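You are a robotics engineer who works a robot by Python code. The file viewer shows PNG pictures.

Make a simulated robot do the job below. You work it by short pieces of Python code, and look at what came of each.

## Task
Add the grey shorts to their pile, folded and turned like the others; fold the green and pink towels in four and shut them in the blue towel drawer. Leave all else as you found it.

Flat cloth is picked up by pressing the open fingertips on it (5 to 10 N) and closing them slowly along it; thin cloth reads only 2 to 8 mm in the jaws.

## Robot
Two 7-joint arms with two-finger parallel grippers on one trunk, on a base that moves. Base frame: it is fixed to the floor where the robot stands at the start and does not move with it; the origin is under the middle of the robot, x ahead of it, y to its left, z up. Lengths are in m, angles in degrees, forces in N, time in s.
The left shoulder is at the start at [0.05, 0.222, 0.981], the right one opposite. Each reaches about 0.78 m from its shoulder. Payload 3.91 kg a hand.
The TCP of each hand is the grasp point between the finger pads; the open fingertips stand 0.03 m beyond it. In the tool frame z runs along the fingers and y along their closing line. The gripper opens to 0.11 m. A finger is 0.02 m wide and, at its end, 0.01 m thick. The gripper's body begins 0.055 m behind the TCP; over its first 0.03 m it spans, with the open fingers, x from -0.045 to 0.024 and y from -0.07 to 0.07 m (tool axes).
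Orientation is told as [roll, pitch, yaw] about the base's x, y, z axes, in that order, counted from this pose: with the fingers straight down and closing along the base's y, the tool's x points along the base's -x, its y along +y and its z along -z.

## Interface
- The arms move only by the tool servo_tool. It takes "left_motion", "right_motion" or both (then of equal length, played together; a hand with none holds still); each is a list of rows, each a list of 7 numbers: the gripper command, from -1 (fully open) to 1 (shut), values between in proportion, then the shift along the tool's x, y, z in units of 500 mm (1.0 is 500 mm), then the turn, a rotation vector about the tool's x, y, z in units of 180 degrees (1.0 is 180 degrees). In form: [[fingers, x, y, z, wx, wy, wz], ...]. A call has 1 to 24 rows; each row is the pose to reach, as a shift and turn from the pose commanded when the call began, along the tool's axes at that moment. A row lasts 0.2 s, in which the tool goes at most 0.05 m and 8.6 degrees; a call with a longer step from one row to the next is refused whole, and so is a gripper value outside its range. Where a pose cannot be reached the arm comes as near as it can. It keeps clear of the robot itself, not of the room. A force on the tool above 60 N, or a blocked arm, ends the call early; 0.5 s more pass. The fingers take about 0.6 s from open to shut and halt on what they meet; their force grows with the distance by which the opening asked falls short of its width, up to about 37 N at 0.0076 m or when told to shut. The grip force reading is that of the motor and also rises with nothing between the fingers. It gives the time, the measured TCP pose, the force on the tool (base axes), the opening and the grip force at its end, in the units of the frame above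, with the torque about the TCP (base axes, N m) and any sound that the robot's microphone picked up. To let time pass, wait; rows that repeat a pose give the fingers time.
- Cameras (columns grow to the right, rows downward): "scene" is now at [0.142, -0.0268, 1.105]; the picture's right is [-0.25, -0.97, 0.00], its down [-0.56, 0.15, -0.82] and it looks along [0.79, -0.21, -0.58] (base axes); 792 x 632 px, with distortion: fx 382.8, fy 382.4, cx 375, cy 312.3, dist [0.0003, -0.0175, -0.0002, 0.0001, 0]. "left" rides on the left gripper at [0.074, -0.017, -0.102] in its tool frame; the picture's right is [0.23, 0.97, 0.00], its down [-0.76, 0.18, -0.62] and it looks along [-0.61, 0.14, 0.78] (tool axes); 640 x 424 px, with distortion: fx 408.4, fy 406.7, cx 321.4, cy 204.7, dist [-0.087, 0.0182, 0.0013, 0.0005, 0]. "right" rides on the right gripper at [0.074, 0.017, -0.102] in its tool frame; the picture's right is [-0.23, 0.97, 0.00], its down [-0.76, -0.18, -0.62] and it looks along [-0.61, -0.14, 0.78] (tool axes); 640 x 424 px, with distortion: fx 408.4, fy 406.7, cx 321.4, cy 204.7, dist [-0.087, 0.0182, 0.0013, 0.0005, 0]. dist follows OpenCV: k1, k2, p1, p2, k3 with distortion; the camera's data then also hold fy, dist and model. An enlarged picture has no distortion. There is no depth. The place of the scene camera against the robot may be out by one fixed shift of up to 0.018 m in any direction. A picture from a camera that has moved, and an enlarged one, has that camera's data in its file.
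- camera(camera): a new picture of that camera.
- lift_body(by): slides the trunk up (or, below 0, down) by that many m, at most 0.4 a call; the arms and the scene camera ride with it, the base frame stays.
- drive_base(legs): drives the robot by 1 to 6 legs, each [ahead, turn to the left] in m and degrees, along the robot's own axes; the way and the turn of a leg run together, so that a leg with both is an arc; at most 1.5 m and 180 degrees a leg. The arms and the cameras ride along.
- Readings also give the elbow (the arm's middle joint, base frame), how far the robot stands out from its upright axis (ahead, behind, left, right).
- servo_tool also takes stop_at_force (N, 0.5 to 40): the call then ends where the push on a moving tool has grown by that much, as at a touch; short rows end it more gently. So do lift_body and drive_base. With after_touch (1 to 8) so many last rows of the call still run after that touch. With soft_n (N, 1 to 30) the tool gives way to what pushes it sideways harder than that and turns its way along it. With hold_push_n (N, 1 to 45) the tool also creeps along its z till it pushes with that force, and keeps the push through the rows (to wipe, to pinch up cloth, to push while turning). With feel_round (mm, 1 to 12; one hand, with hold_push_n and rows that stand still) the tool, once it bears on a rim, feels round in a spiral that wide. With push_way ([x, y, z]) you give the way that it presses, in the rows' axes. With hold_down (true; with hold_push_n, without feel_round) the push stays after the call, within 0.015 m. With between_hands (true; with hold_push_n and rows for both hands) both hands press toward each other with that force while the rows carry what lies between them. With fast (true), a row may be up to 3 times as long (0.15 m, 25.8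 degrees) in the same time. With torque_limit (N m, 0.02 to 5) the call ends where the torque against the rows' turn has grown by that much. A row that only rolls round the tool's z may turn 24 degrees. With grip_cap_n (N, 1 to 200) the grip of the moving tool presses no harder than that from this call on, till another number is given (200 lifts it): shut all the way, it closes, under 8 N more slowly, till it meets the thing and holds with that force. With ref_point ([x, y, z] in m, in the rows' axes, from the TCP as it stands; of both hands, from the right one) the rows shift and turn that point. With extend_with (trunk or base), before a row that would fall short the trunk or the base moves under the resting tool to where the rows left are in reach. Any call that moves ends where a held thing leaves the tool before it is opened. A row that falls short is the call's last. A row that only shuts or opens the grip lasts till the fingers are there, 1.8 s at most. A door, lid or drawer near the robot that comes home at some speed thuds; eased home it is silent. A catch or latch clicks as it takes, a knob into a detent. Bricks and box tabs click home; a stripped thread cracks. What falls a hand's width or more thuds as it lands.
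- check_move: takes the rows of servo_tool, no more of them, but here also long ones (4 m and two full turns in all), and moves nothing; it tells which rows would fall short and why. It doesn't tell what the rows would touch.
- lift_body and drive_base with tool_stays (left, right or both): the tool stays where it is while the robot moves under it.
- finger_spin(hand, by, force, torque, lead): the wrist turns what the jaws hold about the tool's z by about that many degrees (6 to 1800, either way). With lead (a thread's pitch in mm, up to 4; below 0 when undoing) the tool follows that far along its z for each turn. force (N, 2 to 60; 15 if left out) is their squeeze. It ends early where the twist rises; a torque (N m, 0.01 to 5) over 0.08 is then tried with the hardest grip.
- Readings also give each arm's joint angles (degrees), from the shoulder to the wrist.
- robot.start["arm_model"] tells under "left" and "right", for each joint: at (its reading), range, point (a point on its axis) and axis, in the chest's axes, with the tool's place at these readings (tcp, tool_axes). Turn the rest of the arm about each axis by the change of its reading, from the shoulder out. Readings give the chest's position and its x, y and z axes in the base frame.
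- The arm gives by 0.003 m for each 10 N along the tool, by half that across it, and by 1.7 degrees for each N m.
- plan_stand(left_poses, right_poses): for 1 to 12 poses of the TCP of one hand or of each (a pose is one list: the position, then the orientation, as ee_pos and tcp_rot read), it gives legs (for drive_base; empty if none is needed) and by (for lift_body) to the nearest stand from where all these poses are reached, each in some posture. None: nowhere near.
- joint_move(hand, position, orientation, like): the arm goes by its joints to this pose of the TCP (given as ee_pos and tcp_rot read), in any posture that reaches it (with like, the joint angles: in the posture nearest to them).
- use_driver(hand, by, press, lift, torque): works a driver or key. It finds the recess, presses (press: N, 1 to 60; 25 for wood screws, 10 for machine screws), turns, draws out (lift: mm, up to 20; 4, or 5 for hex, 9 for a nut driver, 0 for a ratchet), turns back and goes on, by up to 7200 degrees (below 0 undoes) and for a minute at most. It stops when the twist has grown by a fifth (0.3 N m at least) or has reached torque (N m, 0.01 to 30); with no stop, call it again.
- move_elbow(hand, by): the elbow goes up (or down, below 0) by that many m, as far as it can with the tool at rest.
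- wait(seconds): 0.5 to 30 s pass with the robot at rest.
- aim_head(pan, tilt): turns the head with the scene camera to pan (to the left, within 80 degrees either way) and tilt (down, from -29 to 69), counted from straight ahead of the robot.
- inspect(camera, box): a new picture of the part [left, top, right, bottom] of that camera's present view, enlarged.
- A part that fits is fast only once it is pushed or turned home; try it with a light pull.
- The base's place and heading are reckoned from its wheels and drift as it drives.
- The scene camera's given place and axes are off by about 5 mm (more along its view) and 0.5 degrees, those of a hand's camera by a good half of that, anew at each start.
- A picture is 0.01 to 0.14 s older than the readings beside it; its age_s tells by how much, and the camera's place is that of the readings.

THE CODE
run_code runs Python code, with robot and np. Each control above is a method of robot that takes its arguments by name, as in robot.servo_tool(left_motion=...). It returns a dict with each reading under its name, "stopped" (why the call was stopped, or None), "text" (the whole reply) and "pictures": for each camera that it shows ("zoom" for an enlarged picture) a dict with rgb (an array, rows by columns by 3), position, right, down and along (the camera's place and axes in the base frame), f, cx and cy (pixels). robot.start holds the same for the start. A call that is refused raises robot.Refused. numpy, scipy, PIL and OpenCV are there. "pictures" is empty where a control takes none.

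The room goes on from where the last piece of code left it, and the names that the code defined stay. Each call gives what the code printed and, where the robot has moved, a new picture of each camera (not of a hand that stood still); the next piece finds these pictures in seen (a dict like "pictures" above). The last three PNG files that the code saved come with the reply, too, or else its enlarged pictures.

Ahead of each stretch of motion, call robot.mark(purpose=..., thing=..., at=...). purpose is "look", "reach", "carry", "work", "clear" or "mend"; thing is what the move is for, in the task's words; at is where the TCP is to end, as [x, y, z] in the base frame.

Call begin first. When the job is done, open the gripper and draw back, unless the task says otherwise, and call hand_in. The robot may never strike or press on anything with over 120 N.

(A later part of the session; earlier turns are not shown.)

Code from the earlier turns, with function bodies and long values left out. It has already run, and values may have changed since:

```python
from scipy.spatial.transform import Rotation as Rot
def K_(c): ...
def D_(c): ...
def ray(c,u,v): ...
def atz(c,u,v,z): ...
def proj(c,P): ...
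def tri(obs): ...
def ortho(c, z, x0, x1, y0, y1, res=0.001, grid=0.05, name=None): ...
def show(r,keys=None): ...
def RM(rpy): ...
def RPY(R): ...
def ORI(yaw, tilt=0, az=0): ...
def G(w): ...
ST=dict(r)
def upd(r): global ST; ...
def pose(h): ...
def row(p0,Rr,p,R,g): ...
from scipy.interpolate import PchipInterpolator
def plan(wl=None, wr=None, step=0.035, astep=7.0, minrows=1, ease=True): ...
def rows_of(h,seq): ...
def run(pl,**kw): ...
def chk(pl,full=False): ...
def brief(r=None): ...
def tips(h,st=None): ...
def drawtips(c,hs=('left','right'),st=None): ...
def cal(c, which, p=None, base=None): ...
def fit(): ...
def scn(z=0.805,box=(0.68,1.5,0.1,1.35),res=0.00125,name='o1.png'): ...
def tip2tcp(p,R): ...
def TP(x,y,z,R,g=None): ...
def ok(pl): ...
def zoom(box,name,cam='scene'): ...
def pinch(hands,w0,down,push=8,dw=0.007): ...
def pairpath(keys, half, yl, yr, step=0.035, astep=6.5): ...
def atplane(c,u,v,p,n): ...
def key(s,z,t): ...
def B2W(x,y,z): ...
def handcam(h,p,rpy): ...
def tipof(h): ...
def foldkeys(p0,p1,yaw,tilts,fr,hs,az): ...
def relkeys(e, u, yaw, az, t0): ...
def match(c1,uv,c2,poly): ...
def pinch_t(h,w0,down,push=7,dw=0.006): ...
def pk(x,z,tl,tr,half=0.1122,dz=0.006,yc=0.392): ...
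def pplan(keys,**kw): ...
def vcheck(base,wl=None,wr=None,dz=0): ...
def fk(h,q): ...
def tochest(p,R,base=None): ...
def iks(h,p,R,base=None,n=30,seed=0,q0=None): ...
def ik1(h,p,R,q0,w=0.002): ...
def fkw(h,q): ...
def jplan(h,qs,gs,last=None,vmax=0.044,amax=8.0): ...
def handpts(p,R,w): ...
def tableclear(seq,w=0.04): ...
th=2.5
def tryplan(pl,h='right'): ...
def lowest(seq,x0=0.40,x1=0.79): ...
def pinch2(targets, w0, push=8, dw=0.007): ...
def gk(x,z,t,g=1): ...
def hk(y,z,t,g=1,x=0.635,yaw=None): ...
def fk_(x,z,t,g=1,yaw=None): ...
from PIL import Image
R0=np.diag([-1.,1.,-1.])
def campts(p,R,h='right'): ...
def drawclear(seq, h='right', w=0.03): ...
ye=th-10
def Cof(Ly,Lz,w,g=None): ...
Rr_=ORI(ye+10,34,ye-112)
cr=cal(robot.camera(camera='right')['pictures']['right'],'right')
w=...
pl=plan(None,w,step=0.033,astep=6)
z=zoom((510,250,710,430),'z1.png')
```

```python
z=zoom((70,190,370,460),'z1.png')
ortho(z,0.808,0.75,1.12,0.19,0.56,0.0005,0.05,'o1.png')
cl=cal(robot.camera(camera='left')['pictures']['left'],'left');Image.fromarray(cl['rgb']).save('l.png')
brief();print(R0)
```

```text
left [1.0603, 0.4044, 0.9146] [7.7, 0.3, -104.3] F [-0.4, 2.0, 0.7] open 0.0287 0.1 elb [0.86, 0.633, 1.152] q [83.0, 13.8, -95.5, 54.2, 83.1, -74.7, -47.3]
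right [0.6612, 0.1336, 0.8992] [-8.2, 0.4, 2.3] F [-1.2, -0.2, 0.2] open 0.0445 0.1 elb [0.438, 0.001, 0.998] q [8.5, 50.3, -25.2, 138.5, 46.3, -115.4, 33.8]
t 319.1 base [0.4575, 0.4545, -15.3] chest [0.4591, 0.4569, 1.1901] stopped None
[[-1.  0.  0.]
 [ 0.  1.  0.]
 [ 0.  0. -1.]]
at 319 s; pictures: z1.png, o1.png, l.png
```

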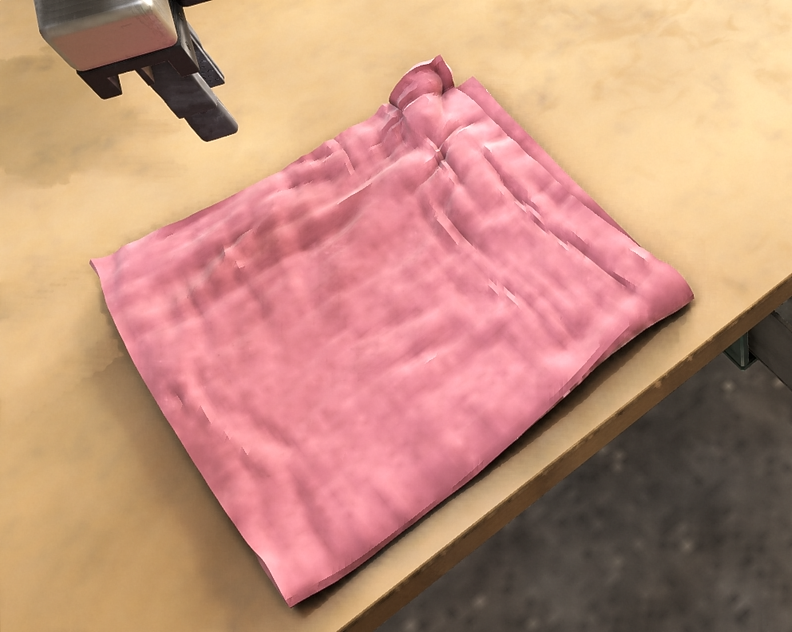

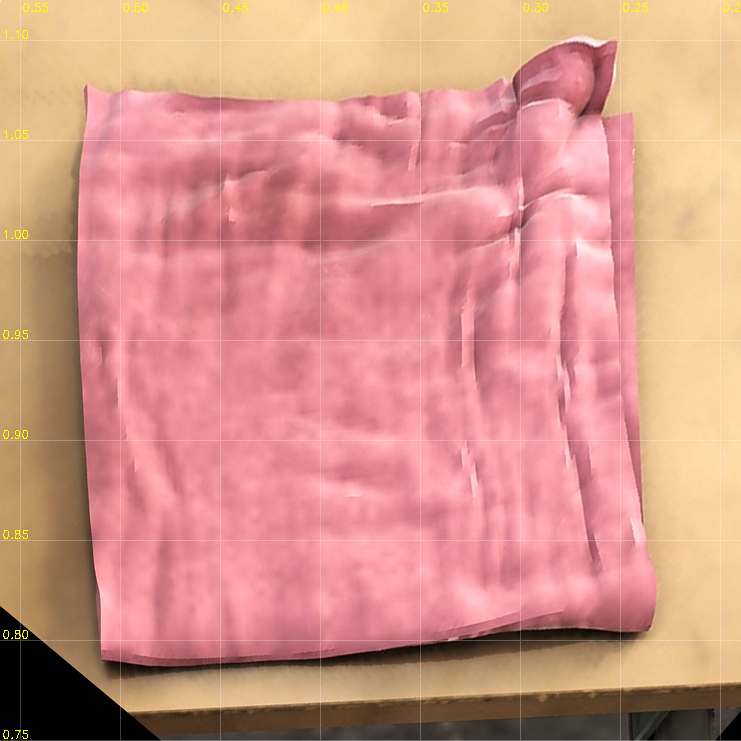

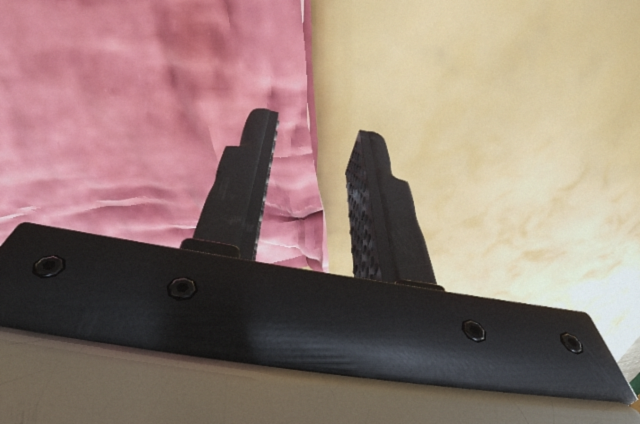

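```python
for h in('left','right'):
    print(h,[j['range'] for j in robot.start['arm_model'][h]['joints']] if 'joints' in robot.start['arm_model'][h] else robot.start['arm_model'][h])
PKR=np.array([0.838,0.3825]);PKL=np.array([1.038,0.3905]);HALF=np.linalg.norm(PKL-PKR)/2;PC=(PKL+PKR)/2
def pairpose(cx,cy,z,hdg,lean=0,g=1.,half=None):
    # hdg: heading of the line right->left; lean: fingers point toward hdg+90
    half=HALF if half is None else half
    u=np.array([np.cos(np.radians(hdg)),np.sin(np.radians(hdg)),0]);Rq=ORI(hdg,lean,hdg+90);c=np.array([cx,cy,z])
    return TP(*(c+half*u),Rq,g),TP(*(c-half*u),Rq,g)
def back(stand,q,dz=0):
    bx,by,bh=stand;cx,cy,ch=ST['robot x, y, heading'];Rz=Rot.from_euler('z',ch-bh,degrees=True).as_matrix()
    return (Rz@(np.array(q[0])-[bx,by,dz])+[cx,cy,0],Rz@q[1],q[2])
def stand_after(a,t):
    cx,cy,ch=ST['robot x, y, heading'];m=np.radians(ch+t/2);k=a*np.sinc(np.radians(t)/2/np.pi)
    return (cx+k*np.cos(m),cy+k*np.sin(m),ch+t)
def laykeys(lean=1.0):
    K=[(0.215,0.965,10),(0.215,0.87,12),(0.15,0.815,18),(0.08,0.755,22),(0.02,0.705,22),(-0.01,0.682,22)]
    return [pairpose(0.59-(y-0.07)*0.0437,y,zz,th,t*lean) for y,zz,t in K]
def fullcheck(a,t,lean=1.0,dz=0):
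    S=stand_after(a,t)
    pre=[(TP(1.045,0.395,0.87,ORI(-50)),TP(0.78,0.3,0.87,ORI(th))),pairpose(*PC,0.84,th),pairpose(*PC,0.805,th),pairpose(*PC,0.9,th),pairpose(PC[0]-0.06,PC[1],0.965,th+15)]
    lk=laykeys(lean);post=[(back(S,l),back(S,r)) for l,r in lk[:1]]+[(back(S,l,dz),back(S,r,dz)) for l,r in lk[1:]]
    seq=pre+post
    tx=robot.check_move(left_motion=rows_of('left',[(q[0][0],q[0][1],1.) for q in seq]),right_motion=rows_of('right',[(q[1][0],q[1][1],1.) for q in seq]))['text']
    print(a,t,lean,dz,np.round(S,3),tx[:600],'\n')
for a,t in[(0,-45),(0,-55),(0,-65),(-0.08,-55),(-0.08,-70)]: fullcheck(a,t)
```

```text
left {'at': [87.01, 42.82, -79.58, 85.15, 87.08, -98.11, 41.95], 'range': [[-66.0, 170.0], [-23.0, 147.0], [-147.0, 147.0], [2.0, 144.0], [-164.0, 164.0], [-115.0, 115.0], [-172.0, 172.0]], 'point': [[0.05, 0.1578, 0.0], [0.05, 0.2222, 0.0], [0.1154, 0.2829, -0.0034], [0.2815, 0.4101, -0.0085], [0.3629, 0.3639, 0.0036], [0.5071, 0.2344, 0.0314], [0.5071, 0.2343, -0.0236]], 'axis': [[0.0, -1.0, 0.0], [0.0521, 0.0, 0.9986], [-0.7325, -0.6797, 0.0382], [0.0715, -0.1327, -0.9886], [-0.7365, 0.6613, -0.142], [-0.6681, -0.7441, 0.0001], [-0.0007, 0.0007, 1.0]], 'slides': [False, False, False, False, False, False, False], 'tcp': [0.5072, 0.2342, -0.1586], 'tool_axes': [[-1.0, -0.0006, -0.0007], [-0.0006, 1.0, -0.0007], [0.0007, -0.0007, -1.0]]}
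right {'at': [101.06, 42.19, -87.82, 99.16, -80.28, 98.16, -122.14], 'range': [[-66.0, 170.0], [-23.0, 147.0], [-147.0, 147.0], [2.0, 144.0], [-164.0, 164.0], [-115.0, 115.0], [-172.0, 172.0]], 'point': [[0.05, -0.1578, 0.0], [0.05, -0.2222, 0.0], [0.1149, -0.2822, 0.0127], [0.2794, -0.4073, 0.0456], [0.3445, -0.341, 0.062], [0.4477, -0.1769, 0.0897], [0.4477, -0.1769, 0.0347]], 'axis': [[0.0, -1.0, 0.0], [0.1919, 0.0, -0.9814], [0.7272, -0.6715, 0.1422], [-0.2169, -0.0282, 0.9758], [0.5273, 0.8379, 0.1414], [-0.8464, 0.5326, 0.0003], [-0.0005, -0.0002, -1.0]], 'slides': [False, False, False, False, False, False, False], 'tcp': [0.4476, -0.1769, -0.1003], 'tool_axes': [[-1.0, 0.0007, 0.0005], [0.0007, 1.0, -0.0002], [-0.0005, -0.0002, -1.0]]}
0 -45 1.0 0 [  0.458   0.454 -60.3  ] left hand would fall short: row 10, 11 (row 10: the arm is stretched; short by 0.061 m and 0.0 degrees; no clear posture reaches the last pose from here; it does with the base 0.1 m ahead and 0.0 to the left and the trunk moved by -0.3; with extend_with the robot looks for a place from which the rows are in reach) 

0 -55 1.0 0 [  0.458   0.454 -70.3  ] left hand would fall short: row 10, 11 (row 10: the arm is stretched; short by 0.024 m and 0.0 degrees; the last pose is in reach with the trunk moved by -0.2 m; with extend_with the robot looks for a place from which the rows are in reach) 

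0 -65 1.0 0 [  0.458   0.454 -80.3  ] left hand would fall short: row 11 (row 11: the arm is stretched; short by 0.026 m and 0.0 degrees; the last pose is in reach with the trunk moved by -0.2 m; with extend_with the robot looks for a place from which the rows are in reach)
right hand would fall short: row 11 (row 11: the arm is stretched; short by 0.02 m and 0.0 degrees; the last pose is in reach with the trunk moved by -0.05 m; with extend_with the robot looks for a place from which the rows are in reach) 

-0.08 -55 1.0 0 [  0.401   0.507 -70.3  ] left hand would fall short: row 10, 11 (row 10: the arm is stretched; short by 0.076 m and 0.0 degrees; no clear posture reaches the last pose from here; it does with the base 0.1 m ahead and 0.0 to the left and the trunk moved by -0.3; with extend_with the robot looks for a place from which the rows are in reach)
right hand would fall short: row 10, 11 (row 10: the arm is stretched; short by 0.016 m and 0.0 degrees; the last pose is in reach with the trunk moved by -0.15 m; with extend_with the robot looks for a place from which the rows are in reach) 

-0.08 -70 1.0 0 [  0.41    0.512 -85.3  ] left hand would fall short: row 10, 11 (row 10: the arm is stretched; short by 0.024 m and 0.0 degrees; the last pose is in reach with the trunk moved by -0.2 m; with extend_with the robot looks for a place from which the rows are in reach)
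right hand would fall short: row 10, 11 (row 10: joint 2 at its end (1 is at the shoulder); short by 0.076 m and 0.0 degrees; no clear posture reaches the last pose from here; it does with the base 0.1 m ahead and 0.0 to the left and the trunk moved by -0.3; with extend_with the robot looks for a place from which the rows are in reach)
at 319 s; pictures: scene
```

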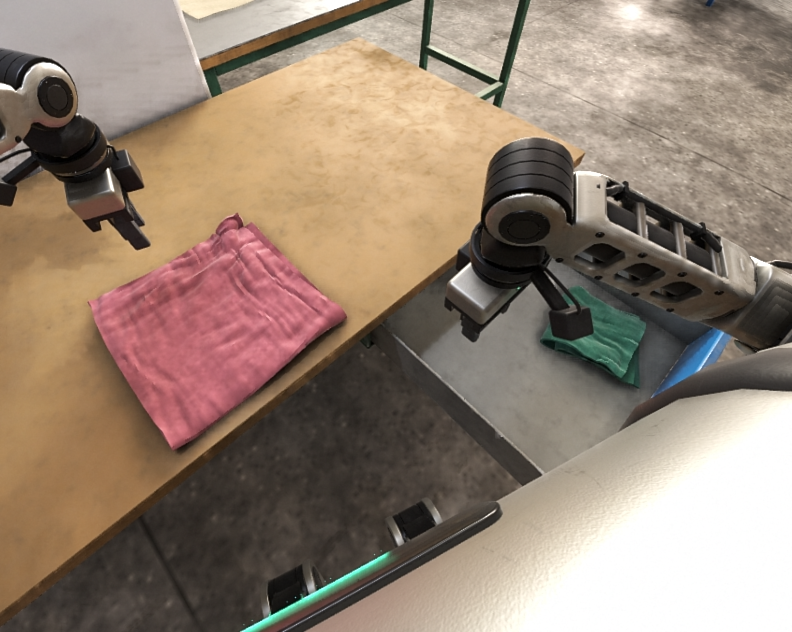

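```python
for a,t,l,dz in[(0,-58,0.5,0),(0,-58,1.0,-0.1),(0,-60,1.0,-0.15),(0,-58,0.6,-0.1),(0,-60,1.4,-0.15),(0,-60,0.0,0)]: fullcheck(a,t,l,dz)
```

```text
0 -58 0.5 0 [  0.458   0.454 -73.3  ] left hand would fall short: row 11 (row 11: the arm is stretched; short by 0.009 m and 0.0 degrees; the last pose is in reach with the trunk moved by -0.15 m; with extend_with the robot looks for a place from which the rows are in reach) 

0 -58 1.0 -0.1 [  0.458   0.454 -73.3  ] left hand would fall short: row 11 (row 11: the arm is stretched; short by 0.009 m and 0.0 degrees; the last pose is in reach with the trunk moved by -0.05 m; with extend_with the robot looks for a place from which the rows are in reach) 

0 -60 1.0 -0.15 [  0.458   0.454 -75.3  ] every row is in reach 

0 -58 0.6 -0.1 [  0.458   0.454 -73.3  ] every row is in reach 

0 -60 1.4 -0.15 [  0.458   0.454 -75.3  ] left hand would fall short: row 11 (row 11: the arm is stretched; short by 0.02 m and 0.0 degrees; the last pose is in reach with the trunk moved by -0.1 m; with extend_with the robot looks for a place from which the rows are in reach) 

0 -60 0.0 0 [  0.458   0.454 -75.3  ] every row is in reach
at 319 s; pictures: scene
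```

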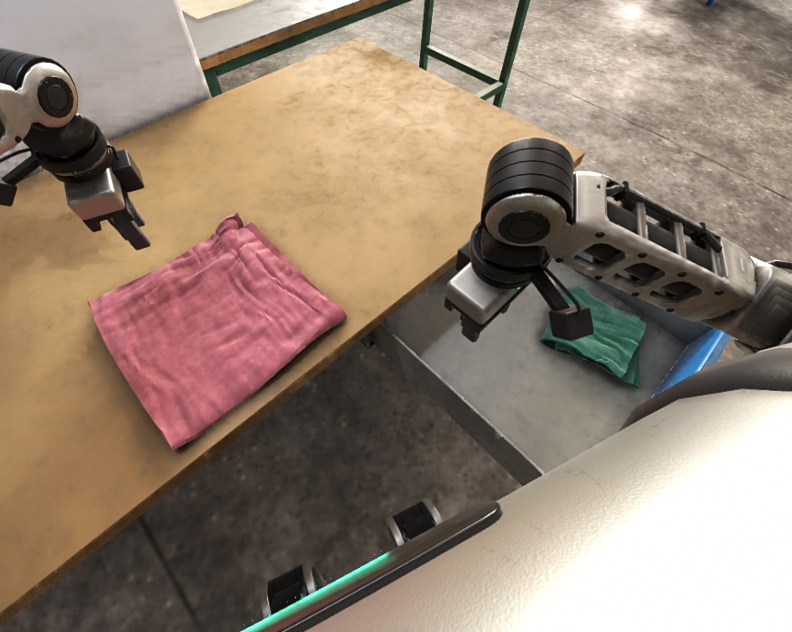

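```python
W0=0.055
l1,r1=pairpose(*PC,0.832,th,0,G(W0))
wl=[TP(1.052,0.398,0.878,ORI(-52,3,0),G(0.042)),TP(1.042,0.392,0.858,ORI(-12),G(W0)),l1]
wr=[TP(0.765,0.265,0.885,ORI(th),G(0.05)),TP(0.826,0.364,0.865,ORI(th),G(W0)),r1]
pl=plan(wl,wr,step=0.035,astep=7.5)
assert ok(pl)
robot.mark(purpose='reach',thing='pink towel',at=[float(v) for v in pairpose(*PC,0.808,th)[1][0]])
r=run(pl);brief()
z=zoom((70,170,390,460),'z1.png')
```

```text
16 rows; every row is in reach
left [1.0376, 0.3907, 0.8616] [-0.2, 0.0, 2.8] F [0.9, 1.0, 1.8] open 0.0537 0.1 elb [0.848, 0.599, 1.117] q [76.0, 6.8, -91.8, 42.5, 83.1, -77.3, 54.4]
right [0.8384, 0.3827, 0.8634] [0.1, -0.1, 2.6] F [-1.6, -0.7, 1.0] open 0.0536 0.0 elb [0.689, 0.136, 1.037] q [58.4, 9.3, -78.8, 91.1, 58.8, -95.2, 59.7]
t 322.9 base [0.4575, 0.4545, -15.3] chest [0.4591, 0.4568, 1.1894] stopped None
at 323 s; pictures: scene, right, left, z1.png
```

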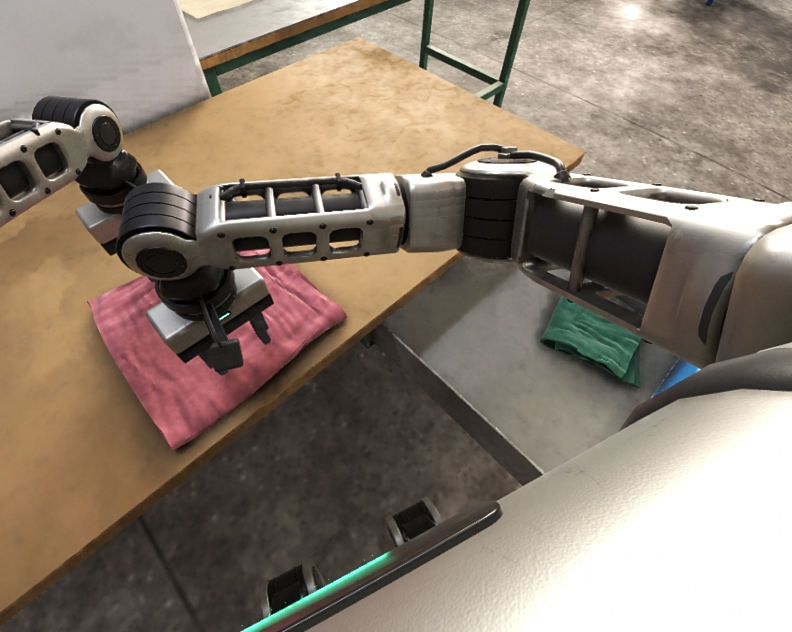

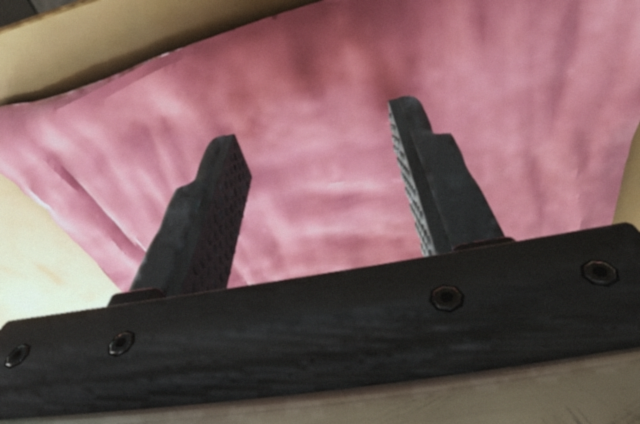

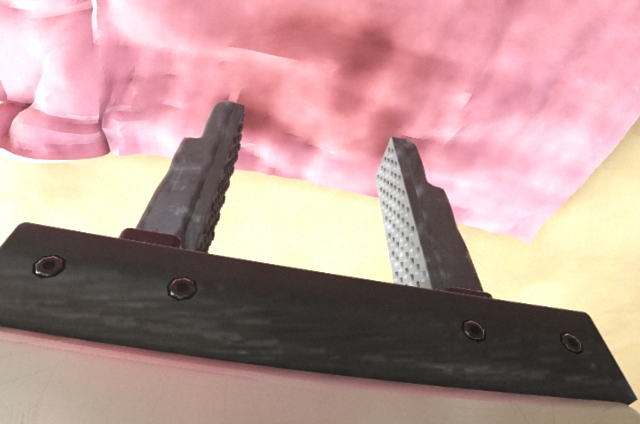

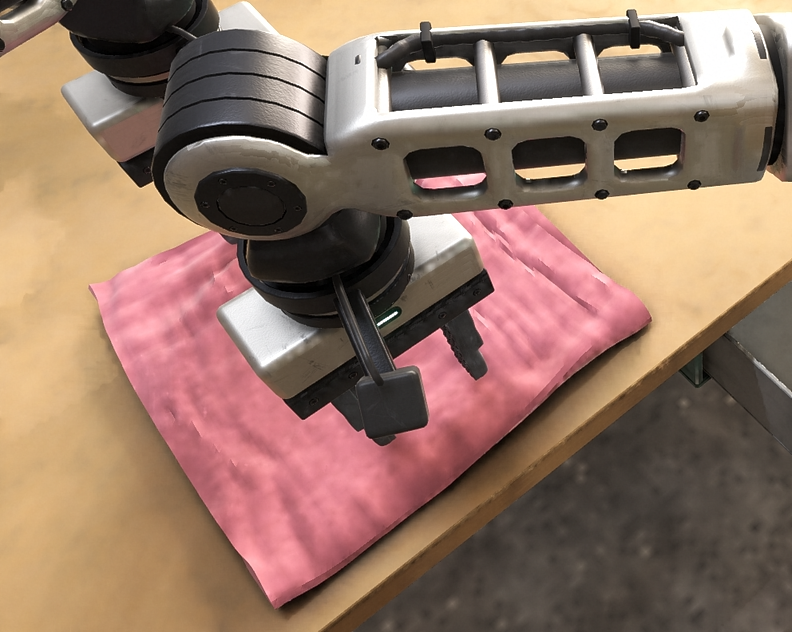

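```python
cr=cal(seen['right'],'right');cl=cal(seen['left'],'left')
a=ortho(cr,0.808,0.76,0.95,0.20,0.56,0.0005,0.05,'o1.png');b=ortho(cl,0.808,0.96,1.13,0.20,0.56,0.0005,0.05,'o2.png')
print(atz(cr,30,200,0.806),atz(cr,75,243,0.806),atz(cr,627,170,0.808),atz(cr,615,215,0.808),atz(cl,530,243,0.81),atz(cl,600,170,0.808),atz(cl,635,125,0.808))
```

```text
[0.858  0.2321 0.806 ] [0.8897 0.2389 0.806 ] [0.8922 0.5205 0.808 ] [0.9207 0.522  0.808 ] [1.0756 0.5205 0.81  ] [1.0256 0.5278 0.808 ] [1.0006 0.5272 0.808 ]
at 323 s; pictures: o1.png, o2.png
```

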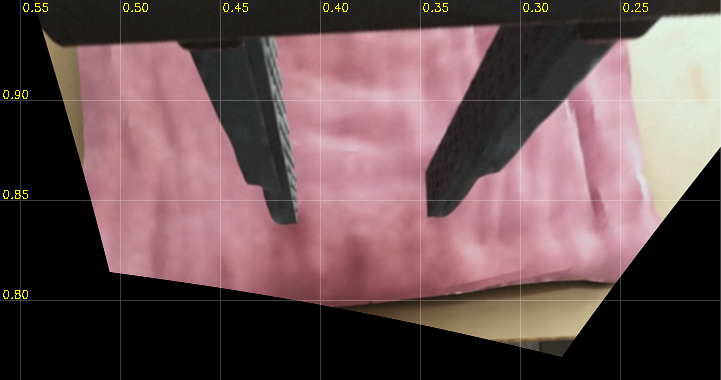

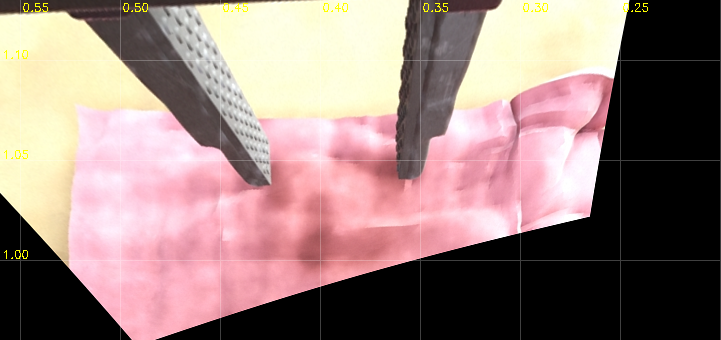

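```python
PKL=np.array([1.038,0.392]);HALF=np.linalg.norm(PKL-PKR)/2;PC=(PKL+PKR)/2
l1,r1=pairpose(*PC,0.807,2.72)
r=pinch2({'left':(l1[0],l1[1]),'right':(r1[0],r1[1])},W0,push=8)
z=zoom((70,170,390,460),'z1.png')
```

```text
pressed left [1.0382 0.3916 0.8071] [-1.8, 2.7, 7.6]
pressed right [0.8379 0.3823 0.8066] [-2.4, -0.8, 8.3]
left [1.0382, 0.3913, 0.8372] [0.0, 0.1, 2.5] F [-1.2, 0.0, 8.7] open 0.0088 31.2 elb [0.841, 0.586, 1.103] q [73.3, 4.1, -91.4, 36.5, 82.1, -75.3, 51.1]
right [0.8378, 0.3832, 0.8363] [0.3, -0.5, 2.7] F [-0.9, 0.2, 8.9] open 0.0094 37.2 elb [0.682, 0.138, 1.026] q [55.9, 9.2, -80.3, 88.6, 56.1, -91.7, 58.2]
t 326.8 base [0.4575, 0.4545, -15.3] chest [0.4581, 0.4568, 1.1894] stopped None
at 327 s; pictures: scene, right, left, z1.png
```

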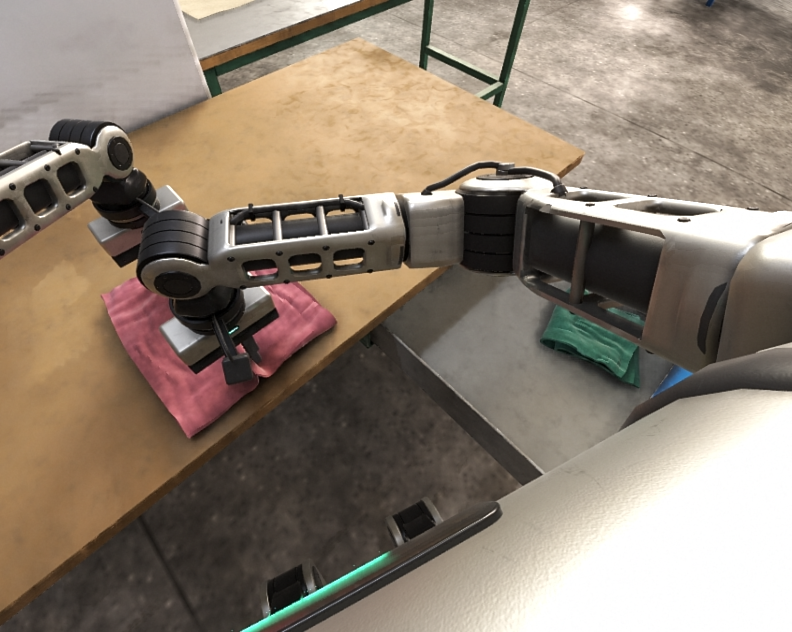

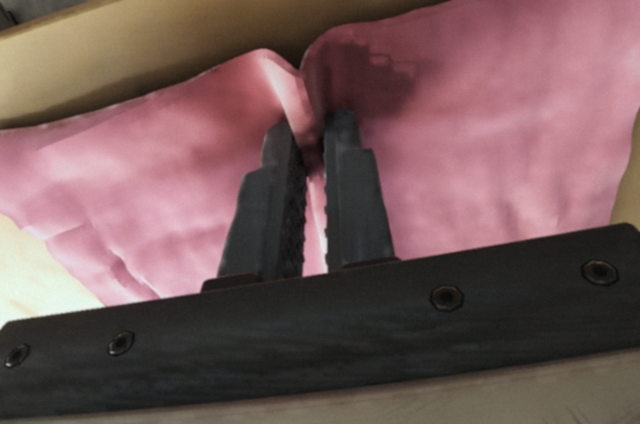

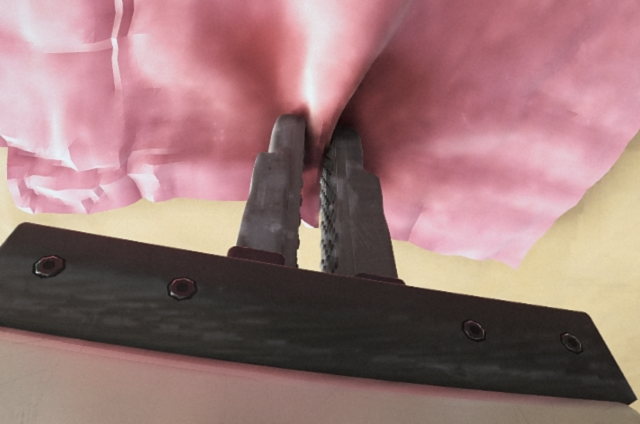

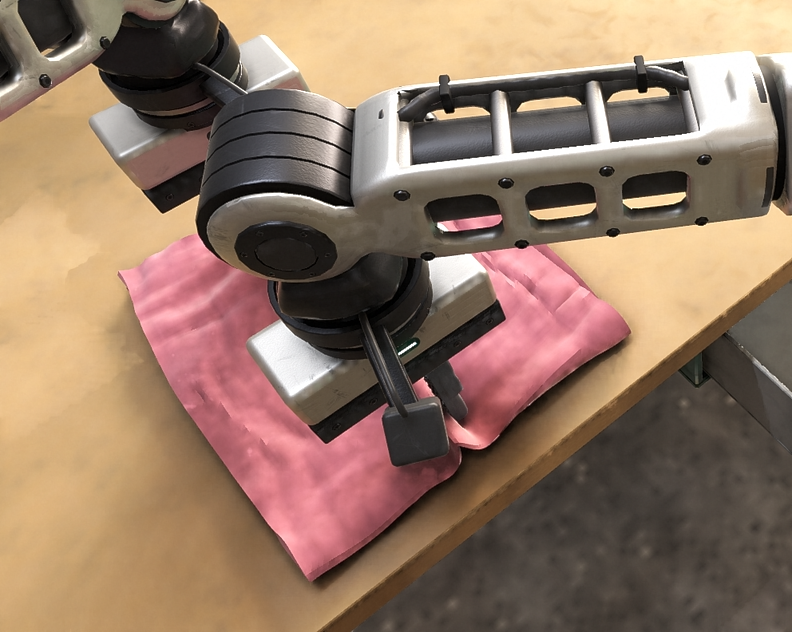

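```python
def pairseq(keys,step=0.035,astep=6.5,g=1.,half=None):
    K=np.array(keys,float);d=np.diff(K,axis=0)
    seg=np.maximum.reduce([np.linalg.norm(d[:,:3],axis=1)/step,np.hypot(d[:,3],d[:,4])/astep,np.full(len(d),0.3)])
    T=np.r_[0,np.cumsum(seg)];N=int(np.ceil(T[-1]))+2
    while True:
        v=np.minimum(1,np.minimum(np.arange(N)+1,N-np.arange(N))/2.5);t=np.r_[0,np.cumsum(v)]/v.sum()*T[-1]
        Q=PchipInterpolator(T,K)(t);out={'left':[],'right':[]}
        for q in Q:
            l,r=pairpose(*q,g,half);out['left'].append(l);out['right'].append(r)
        if all(np.linalg.norm(a[0]-b[0])<0.048 and np.degrees(Rot.from_matrix(a[1].T@b[1]).magnitude())<8.3 for s in out.values() for a,b in zip(s,s[1:])): return {h:s[1:] for h,s in out.items()}
        N+=1
def pairnow():
    l,r=tipof('left'),tipof('right');d=l-r
    return (*((l+r)/2),np.degrees(np.arctan2(d[1],d[0])),np.linalg.norm(d)/2)
print(pairnow())
k0=(*PC,0.807,2.6,0)
keys=[k0,(*PC,0.87,2.6,0),(PC[0]-0.003,PC[1],0.935,3.5,0),(PC[0]-0.045,PC[1]+0.008,0.968,15,1),(0.80,0.42,0.972,42,4),(0.732,0.443,0.972,62.5,6)]
plA=pairseq(keys,step=0.03,astep=6)
print(ok(plA))
S=stand_after(0,-60)
post=[(back(S,l,-0.13),back(S,r,-0.13)) for l,r in laykeys(0.85)[1:]]
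idx=np.unique(np.linspace(0,len(plA['left'])-1,14).round().astype(int))
print(robot.check_move(left_motion=rows_of('left',[plA['left'][i] for i in idx]+[q[0] for q in post]),right_motion=rows_of('right',[plA['right'][i] for i in idx]+[q[1] for q in post]))['text'])
```

```text
(np.float64(0.9381008962038839), np.float64(0.38733347637373283), np.float64(0.8067507996087975), np.float64(2.269092667775336), np.float64(0.10012631005033294))
17 rows; every row is in reach
True
every row is in reach
at 327 s; pictures: scene
```

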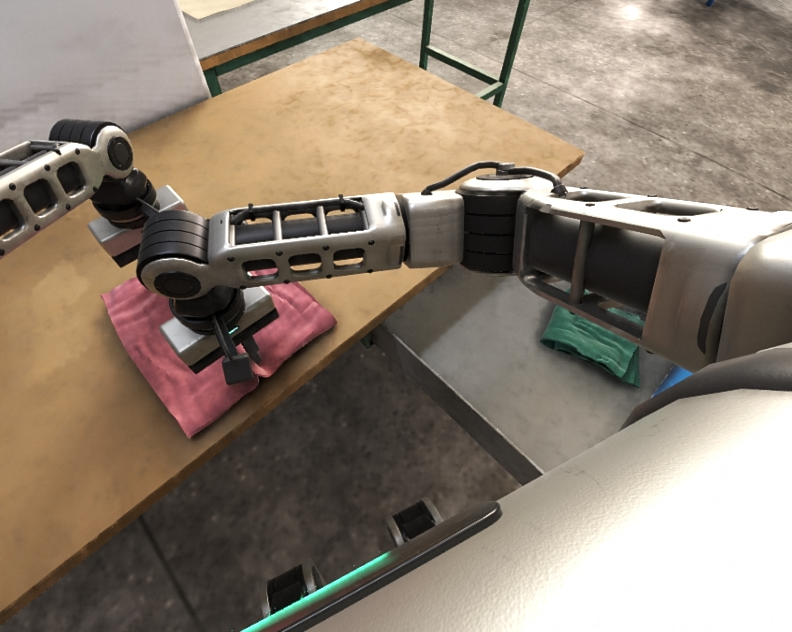

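```python
robot.mark(purpose='work',thing='pink towel',at=[float(v) for v in plA['right'][-1][0]])
r=run(plA);brief();print(pairnow())
```

```text
left [0.7807, 0.5314, 0.9984] [6.0, -0.3, 62.3] F [0.1, 1.1, 1.0] open 0.0083 29.0 elb [0.822, 0.808, 1.172] q [84.8, 48.9, -84.9, 133.0, 93.9, -95.4, 161.6]
right [0.6898, 0.3525, 0.9994] [6.4, 0.4, 62.3] F [-0.9, 0.6, 0.1] open 0.0083 33.9 elb [0.69, 0.062, 1.131] q [77.3, 23.4, -79.1, 130.1, 90.5, -99.2, 28.9]
t 330.6 base [0.4575, 0.4545, -15.3] chest [0.4591, 0.4567, 1.1892] stopped None
(np.float64(0.7323692933019242), np.float64(0.4434330878366235), np.float64(0.9690762205333159), np.float64(63.003921042706025), np.float64(0.10051659334934832))
at 331 s; pictures: scene, right, left
```

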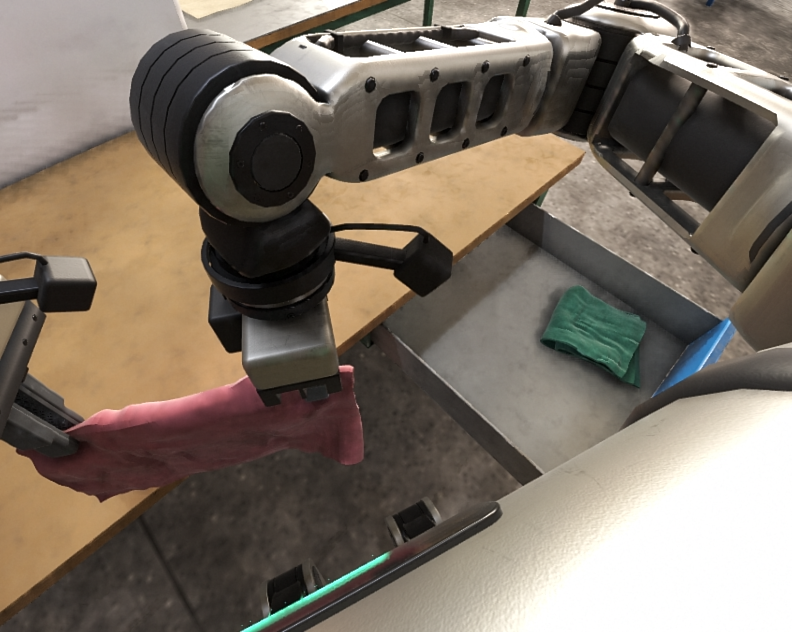

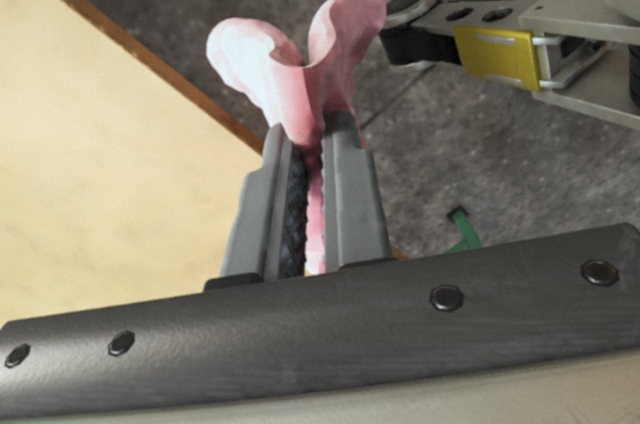

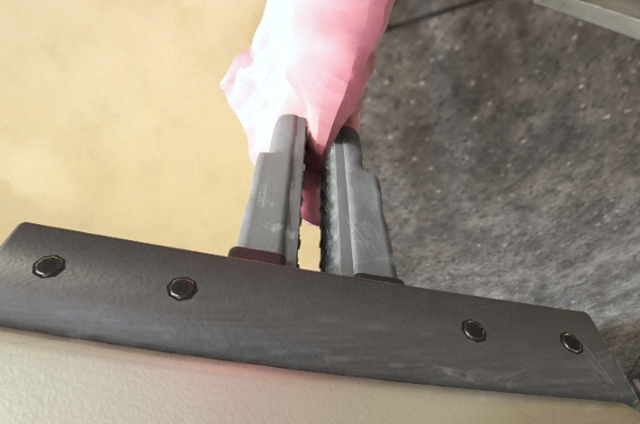

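```python
robot.mark(purpose='carry',thing='pink towel',at=[0.49,0.005,0.71])
r=upd(robot.drive_base(legs=[[0,-60]]));brief()
r=upd(robot.aim_head(pan=3,tilt=64));print(pairnow())
```

```text
left [0.6827, 0.2133, 0.9984] [6.1, -0.2, 2.0] F [1.1, 2.2, 0.4] open 0.0082 27.7 elb [0.944, 0.315, 1.172] q [84.7, 49.0, -84.8, 132.8, 94.0, -95.4, 161.5]
right [0.4815, 0.2045, 0.9991] [6.3, 0.3, 1.8] F [0.6, 2.3, 0.6] open 0.0087 35.5 elb [0.228, 0.061, 1.131] q [77.2, 23.6, -79.1, 130.3, 90.4, -99.1, 28.9]
t 334.4 base [0.4621, 0.4576, -75.1] chest [0.4591, 0.4567, 1.1892] stopped None
(np.float64(0.5820398142872036), np.float64(0.21218819125520127), np.float64(0.9689256982071339), np.float64(2.447055994867098), np.float64(0.10074548888706053))
at 336 s; pictures: scene, right, left
```

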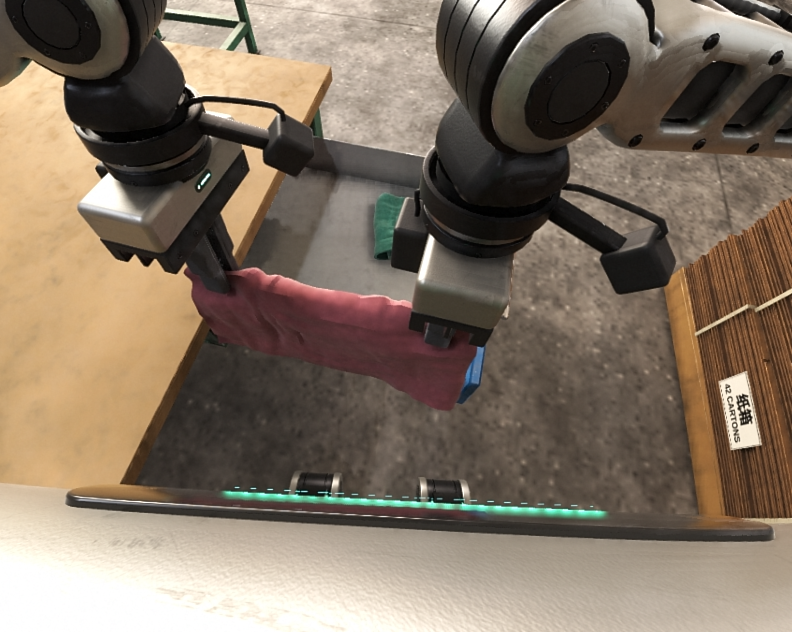

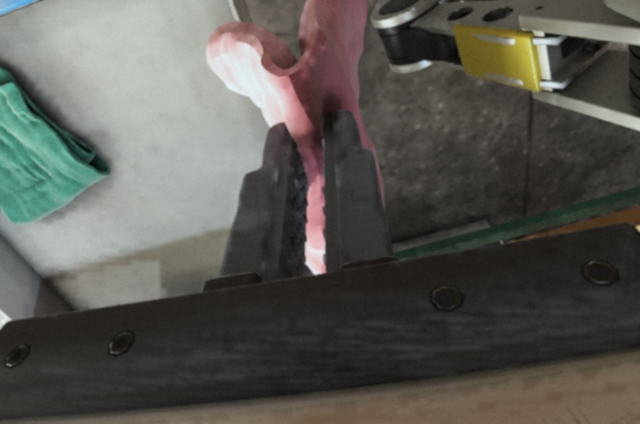

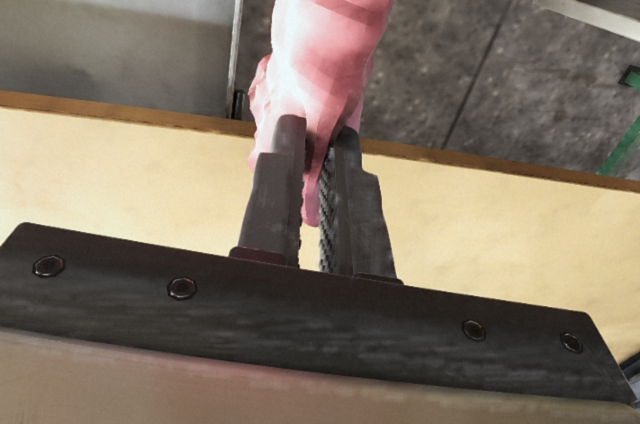

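```python
cs=cal(seen['scene'],'scene');cr=cal(seen['right'],'right');cl=cal(seen['left'],'left')
print('rim L cam',atz(cl,230,110,0.742),atz(cl,238,5,0.742),'rim R cam',atz(cr,238,2,0.742),atz(cr,246,22,0.742))
print('bench edge',atz(cs,328,68,0.80),atz(cs,124,480,0.80),atz(cl,20,108,0.80),atz(cl,600,184,0.80))
print('panel',atz(cs,476,348,0.75),atz(cs,462,400,0.75))
print('green',atz(cs,376,258,0.67),atz(cr,108,172,0.67),atz(cr,15,222,0.67))
for zz in(0.84,0.85,0.86): print(zz,'far lobe',atz(cr,207,52,zz),'near lobe',atz(cr,365,10,zz),'scene near lobe',atz(cs,450,408,zz),atz(cs,222,345,zz),'curl',atz(cl,250,88,zz))
z=zoom((170,230,510,440),'z1.png')
ortho(cs,0.742,0.35,0.9,-0.3,0.3,0.001,0.05,'o1.png');None
```

```text
rim L cam [0.7924 0.1837 0.742 ] [0.6968 0.1771 0.742 ] rim R cam [0.4645 0.1693 0.742 ] [0.4809 0.171  0.742 ]
bench edge [ 0.811  -0.3674  0.8   ] [0.7641 0.4154 0.8   ] [0.7913 0.025  0.8   ] [0.7636 0.5664 0.8   ]
panel [0.406  0.1144 0.75  ] [0.4098 0.1949 0.75  ]
green [ 0.6078 -0.0435  0.67  ] [ 0.6184 -0.0471  0.67  ] [ 0.6547 -0.1998  0.67  ]
0.84 far lobe [0.473  0.1535 0.84  ] near lobe [0.4707 0.2527 0.84  ] scene near lobe [0.4336 0.2341 0.84  ] [0.7127 0.2429 0.84  ] curl [0.7228 0.1948 0.84  ]
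0.85 far lobe [0.4706 0.1557 0.85  ] near lobe [0.4684 0.2511 0.85  ] scene near lobe [0.4348 0.2367 0.85  ] [0.7075 0.2453 0.85  ] curl [0.7184 0.1944 0.85  ]
0.86 far lobe [0.4682 0.1578 0.86  ] near lobe [0.4661 0.2494 0.86  ] scene near lobe [0.436  0.2393 0.86  ] [0.7022 0.2477 0.86  ] curl [0.7139 0.194  0.86  ]
at 337 s; pictures: z1.png, o1.png
```

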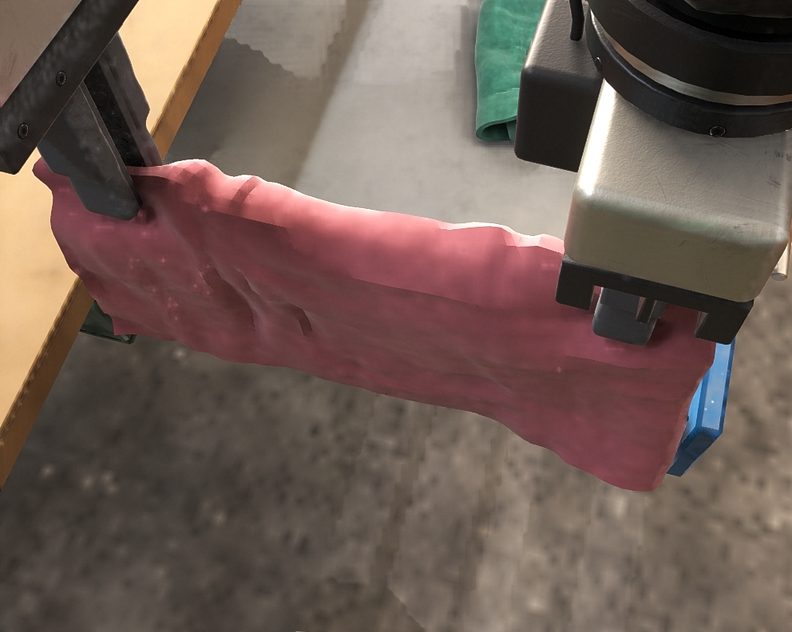

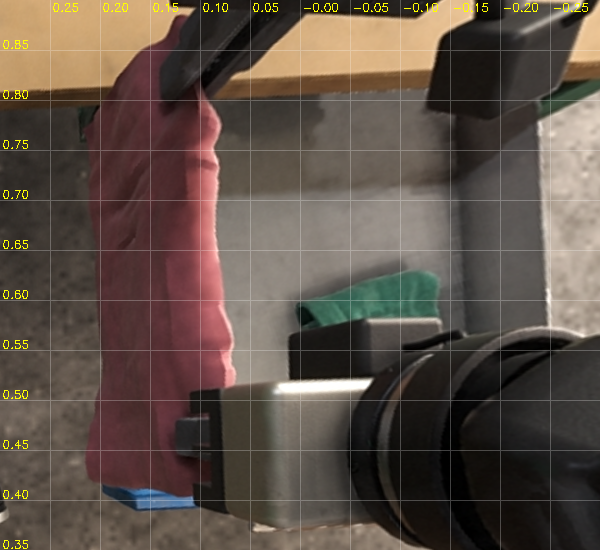

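```python
def layk(l_end=17,yend=0.005):
    K=[(0.233,0.848,16),(0.229,0.805,20),(0.172,0.798,21),(0.112,0.776,21),(0.062,0.736,20),(0.028,0.70,l_end+1),(yend,0.681,l_end)]
    return [(0.590-(y-0.2)*0.0437,y,zz,th,t) for y,zz,t in K]
pn=pairnow()
for dz,le in[(-0.10,17),(-0.10,12),(-0.11,17)]:
    plB=pairseq([(pn[0],pn[1],pn[2]+dz,pn[3],6.2)]+layk(le),step=0.022,astep=5)
    sh={h:[(p-[0,0,dz],R,g) for p,R,g in s] for h,s in plB.items()}
    print(dz,le,ok(sh),drawclear(plB['right'],'right',0.01),drawclear(plB['left'],'left',0.01),tableclear(plB['left'],0.01))
```

```text
18 rows; every row is in reach
-0.1 17 True [0.037 0.05  0.152] [0.171 0.05  0.152] 0.04827020679476546
18 rows; every row is in reach
-0.1 12 True [0.04  0.05  0.164] [0.173 0.05  0.164] 0.04824060391827456
18 rows; every row is in reach
-0.11 17 True [0.037 0.05  0.152] [0.171 0.05  0.152] 0.04827020679476546
at 337 s; pictures: scene
```

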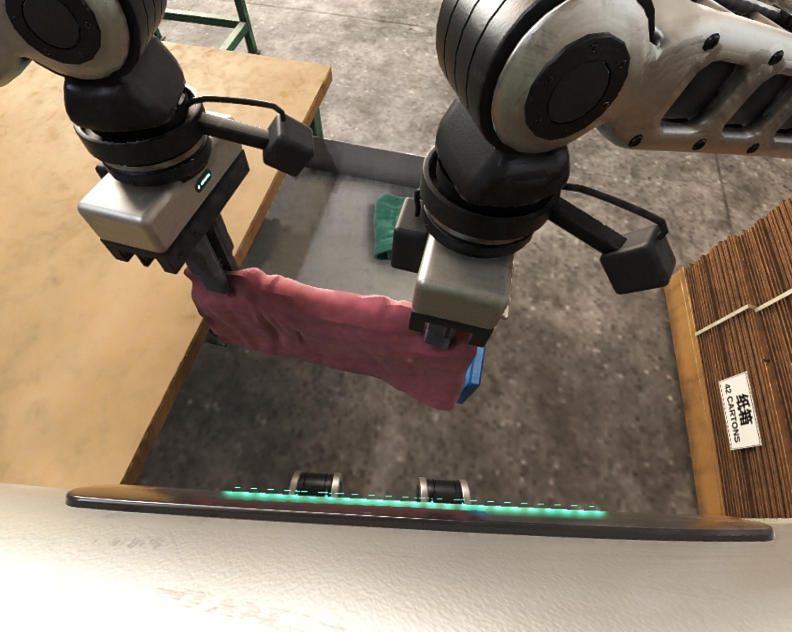

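```python
r=upd(robot.lift_body(by=-0.10));pn=pairnow();print(pn,r['stopped'])
plB=pairseq([(*pn[:4],6.2)]+layk(17),step=0.022,astep=5)
assert ok(plB)
ys=[(p+0.03*R[:,2])[1] for p,R,g in plB['right']];kk=next(i for i,y in enumerate(ys) if y<0.125)+1;print(kk,np.round(ys,3))
r=run({h:s[:kk] for h,s in plB.items()});brief();print(pairnow())
z=zoom((190,190,530,440),'z1.png')
```

```text
(np.float64(0.5821155731373714), np.float64(0.2120853000614777), np.float64(0.8699702024080385), np.float64(2.3663906063164517), np.float64(0.1005673049136389)) None
18 rows; every row is in reach
10 [0.214 0.224 0.229 0.227 0.224 0.206 0.18  0.158 0.137 0.117 0.099 0.082 0.065 0.05  0.036 0.021 0.007 0.001]
left [0.6942, 0.1158, 0.8074] [20.9, 0.0, 2.1] F [-1.8, 4.8, 1.2] open 0.0082 27.2 elb [0.892, 0.256, 1.028] q [76.7, 33.2, -91.4, 93.8, 94.0, -96.0, 138.9]
right [0.4936, 0.1059, 0.8069] [21.3, 0.0, 2.6] F [0.3, 3.0, -1.0] open 0.0087 35.2 elb [0.211, 0.077, 0.984] q [67.1, 26.2, -81.4, 99.2, 90.8, -93.7, -5.9]
t 341.0 base [0.4621, 0.4576, -75.1] chest [0.4591, 0.4569, 1.0883] stopped None
(np.float64(0.5934567445311874), np.float64(0.12164063550813993), np.float64(0.7791615644714014), np.float64(2.7694291377767786), np.float64(0.1004686548203801))
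at 341 s; pictures: scene, right, left, z1.png
```

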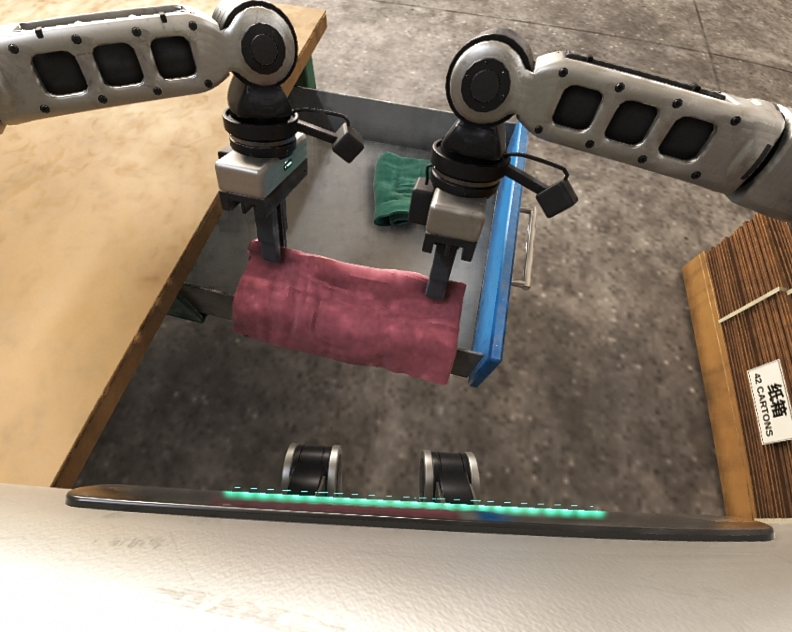

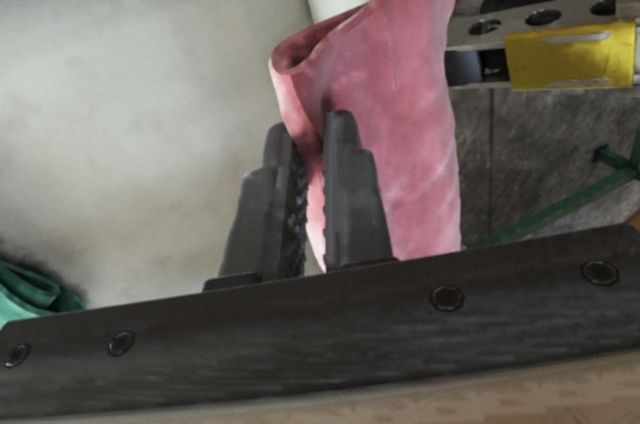

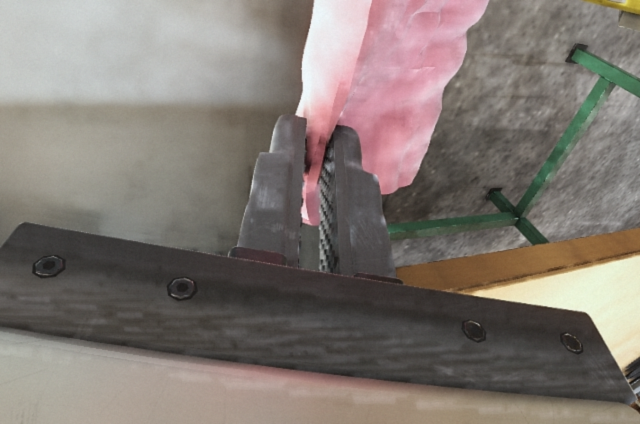

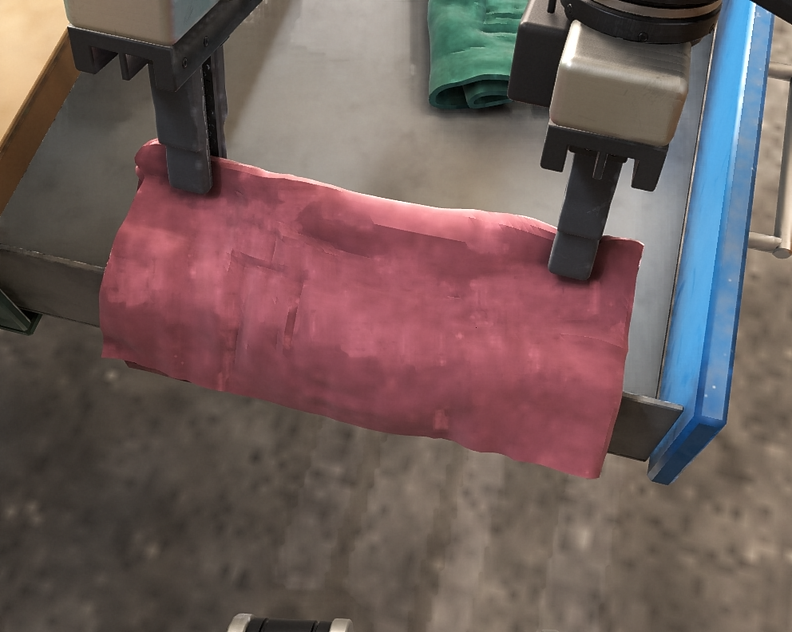

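```python
pn=pairnow()
plC=pairseq([(*pn[:4],21)]+layk(17)[4:],step=0.02,astep=5)
assert ok(plC)
r=run(plC);brief();print(pairnow())
z=zoom((200,130,530,390),'z1.png')
ortho(z,0.672,0.40,0.80,-0.12,0.22,0.0005,0.05,'o1.png');None
```

```text
10 rows; every row is in reach
left [0.6999, 0.0005, 0.7094] [17.2, 0.2, 2.8] F [-0.8, 3.3, 0.7] open 0.0082 27.4 elb [0.788, 0.204, 0.985] q [69.5, 10.1, -92.2, 44.8, 86.8, -87.4, 113.6]
right [0.4984, -0.0079, 0.7105] [16.9, 0.0, 2.3] F [0.5, 2.5, -0.9] open 0.0087 35.1 elb [0.262, 0.082, 0.964] q [64.3, 16.1, -84.9, 62.8, 83.5, -85.7, -31.9]
t 345.6 base [0.4621, 0.4576, -75.1] chest [0.4591, 0.4568, 1.0892] stopped None
(np.float64(0.598708366503905), np.float64(0.005084901890611018), np.float64(0.6812687081055411), np.float64(2.4295615153701124), np.float64(0.10075030027365472))
at 346 s; pictures: scene, right, left, z1.png, o1.png
```

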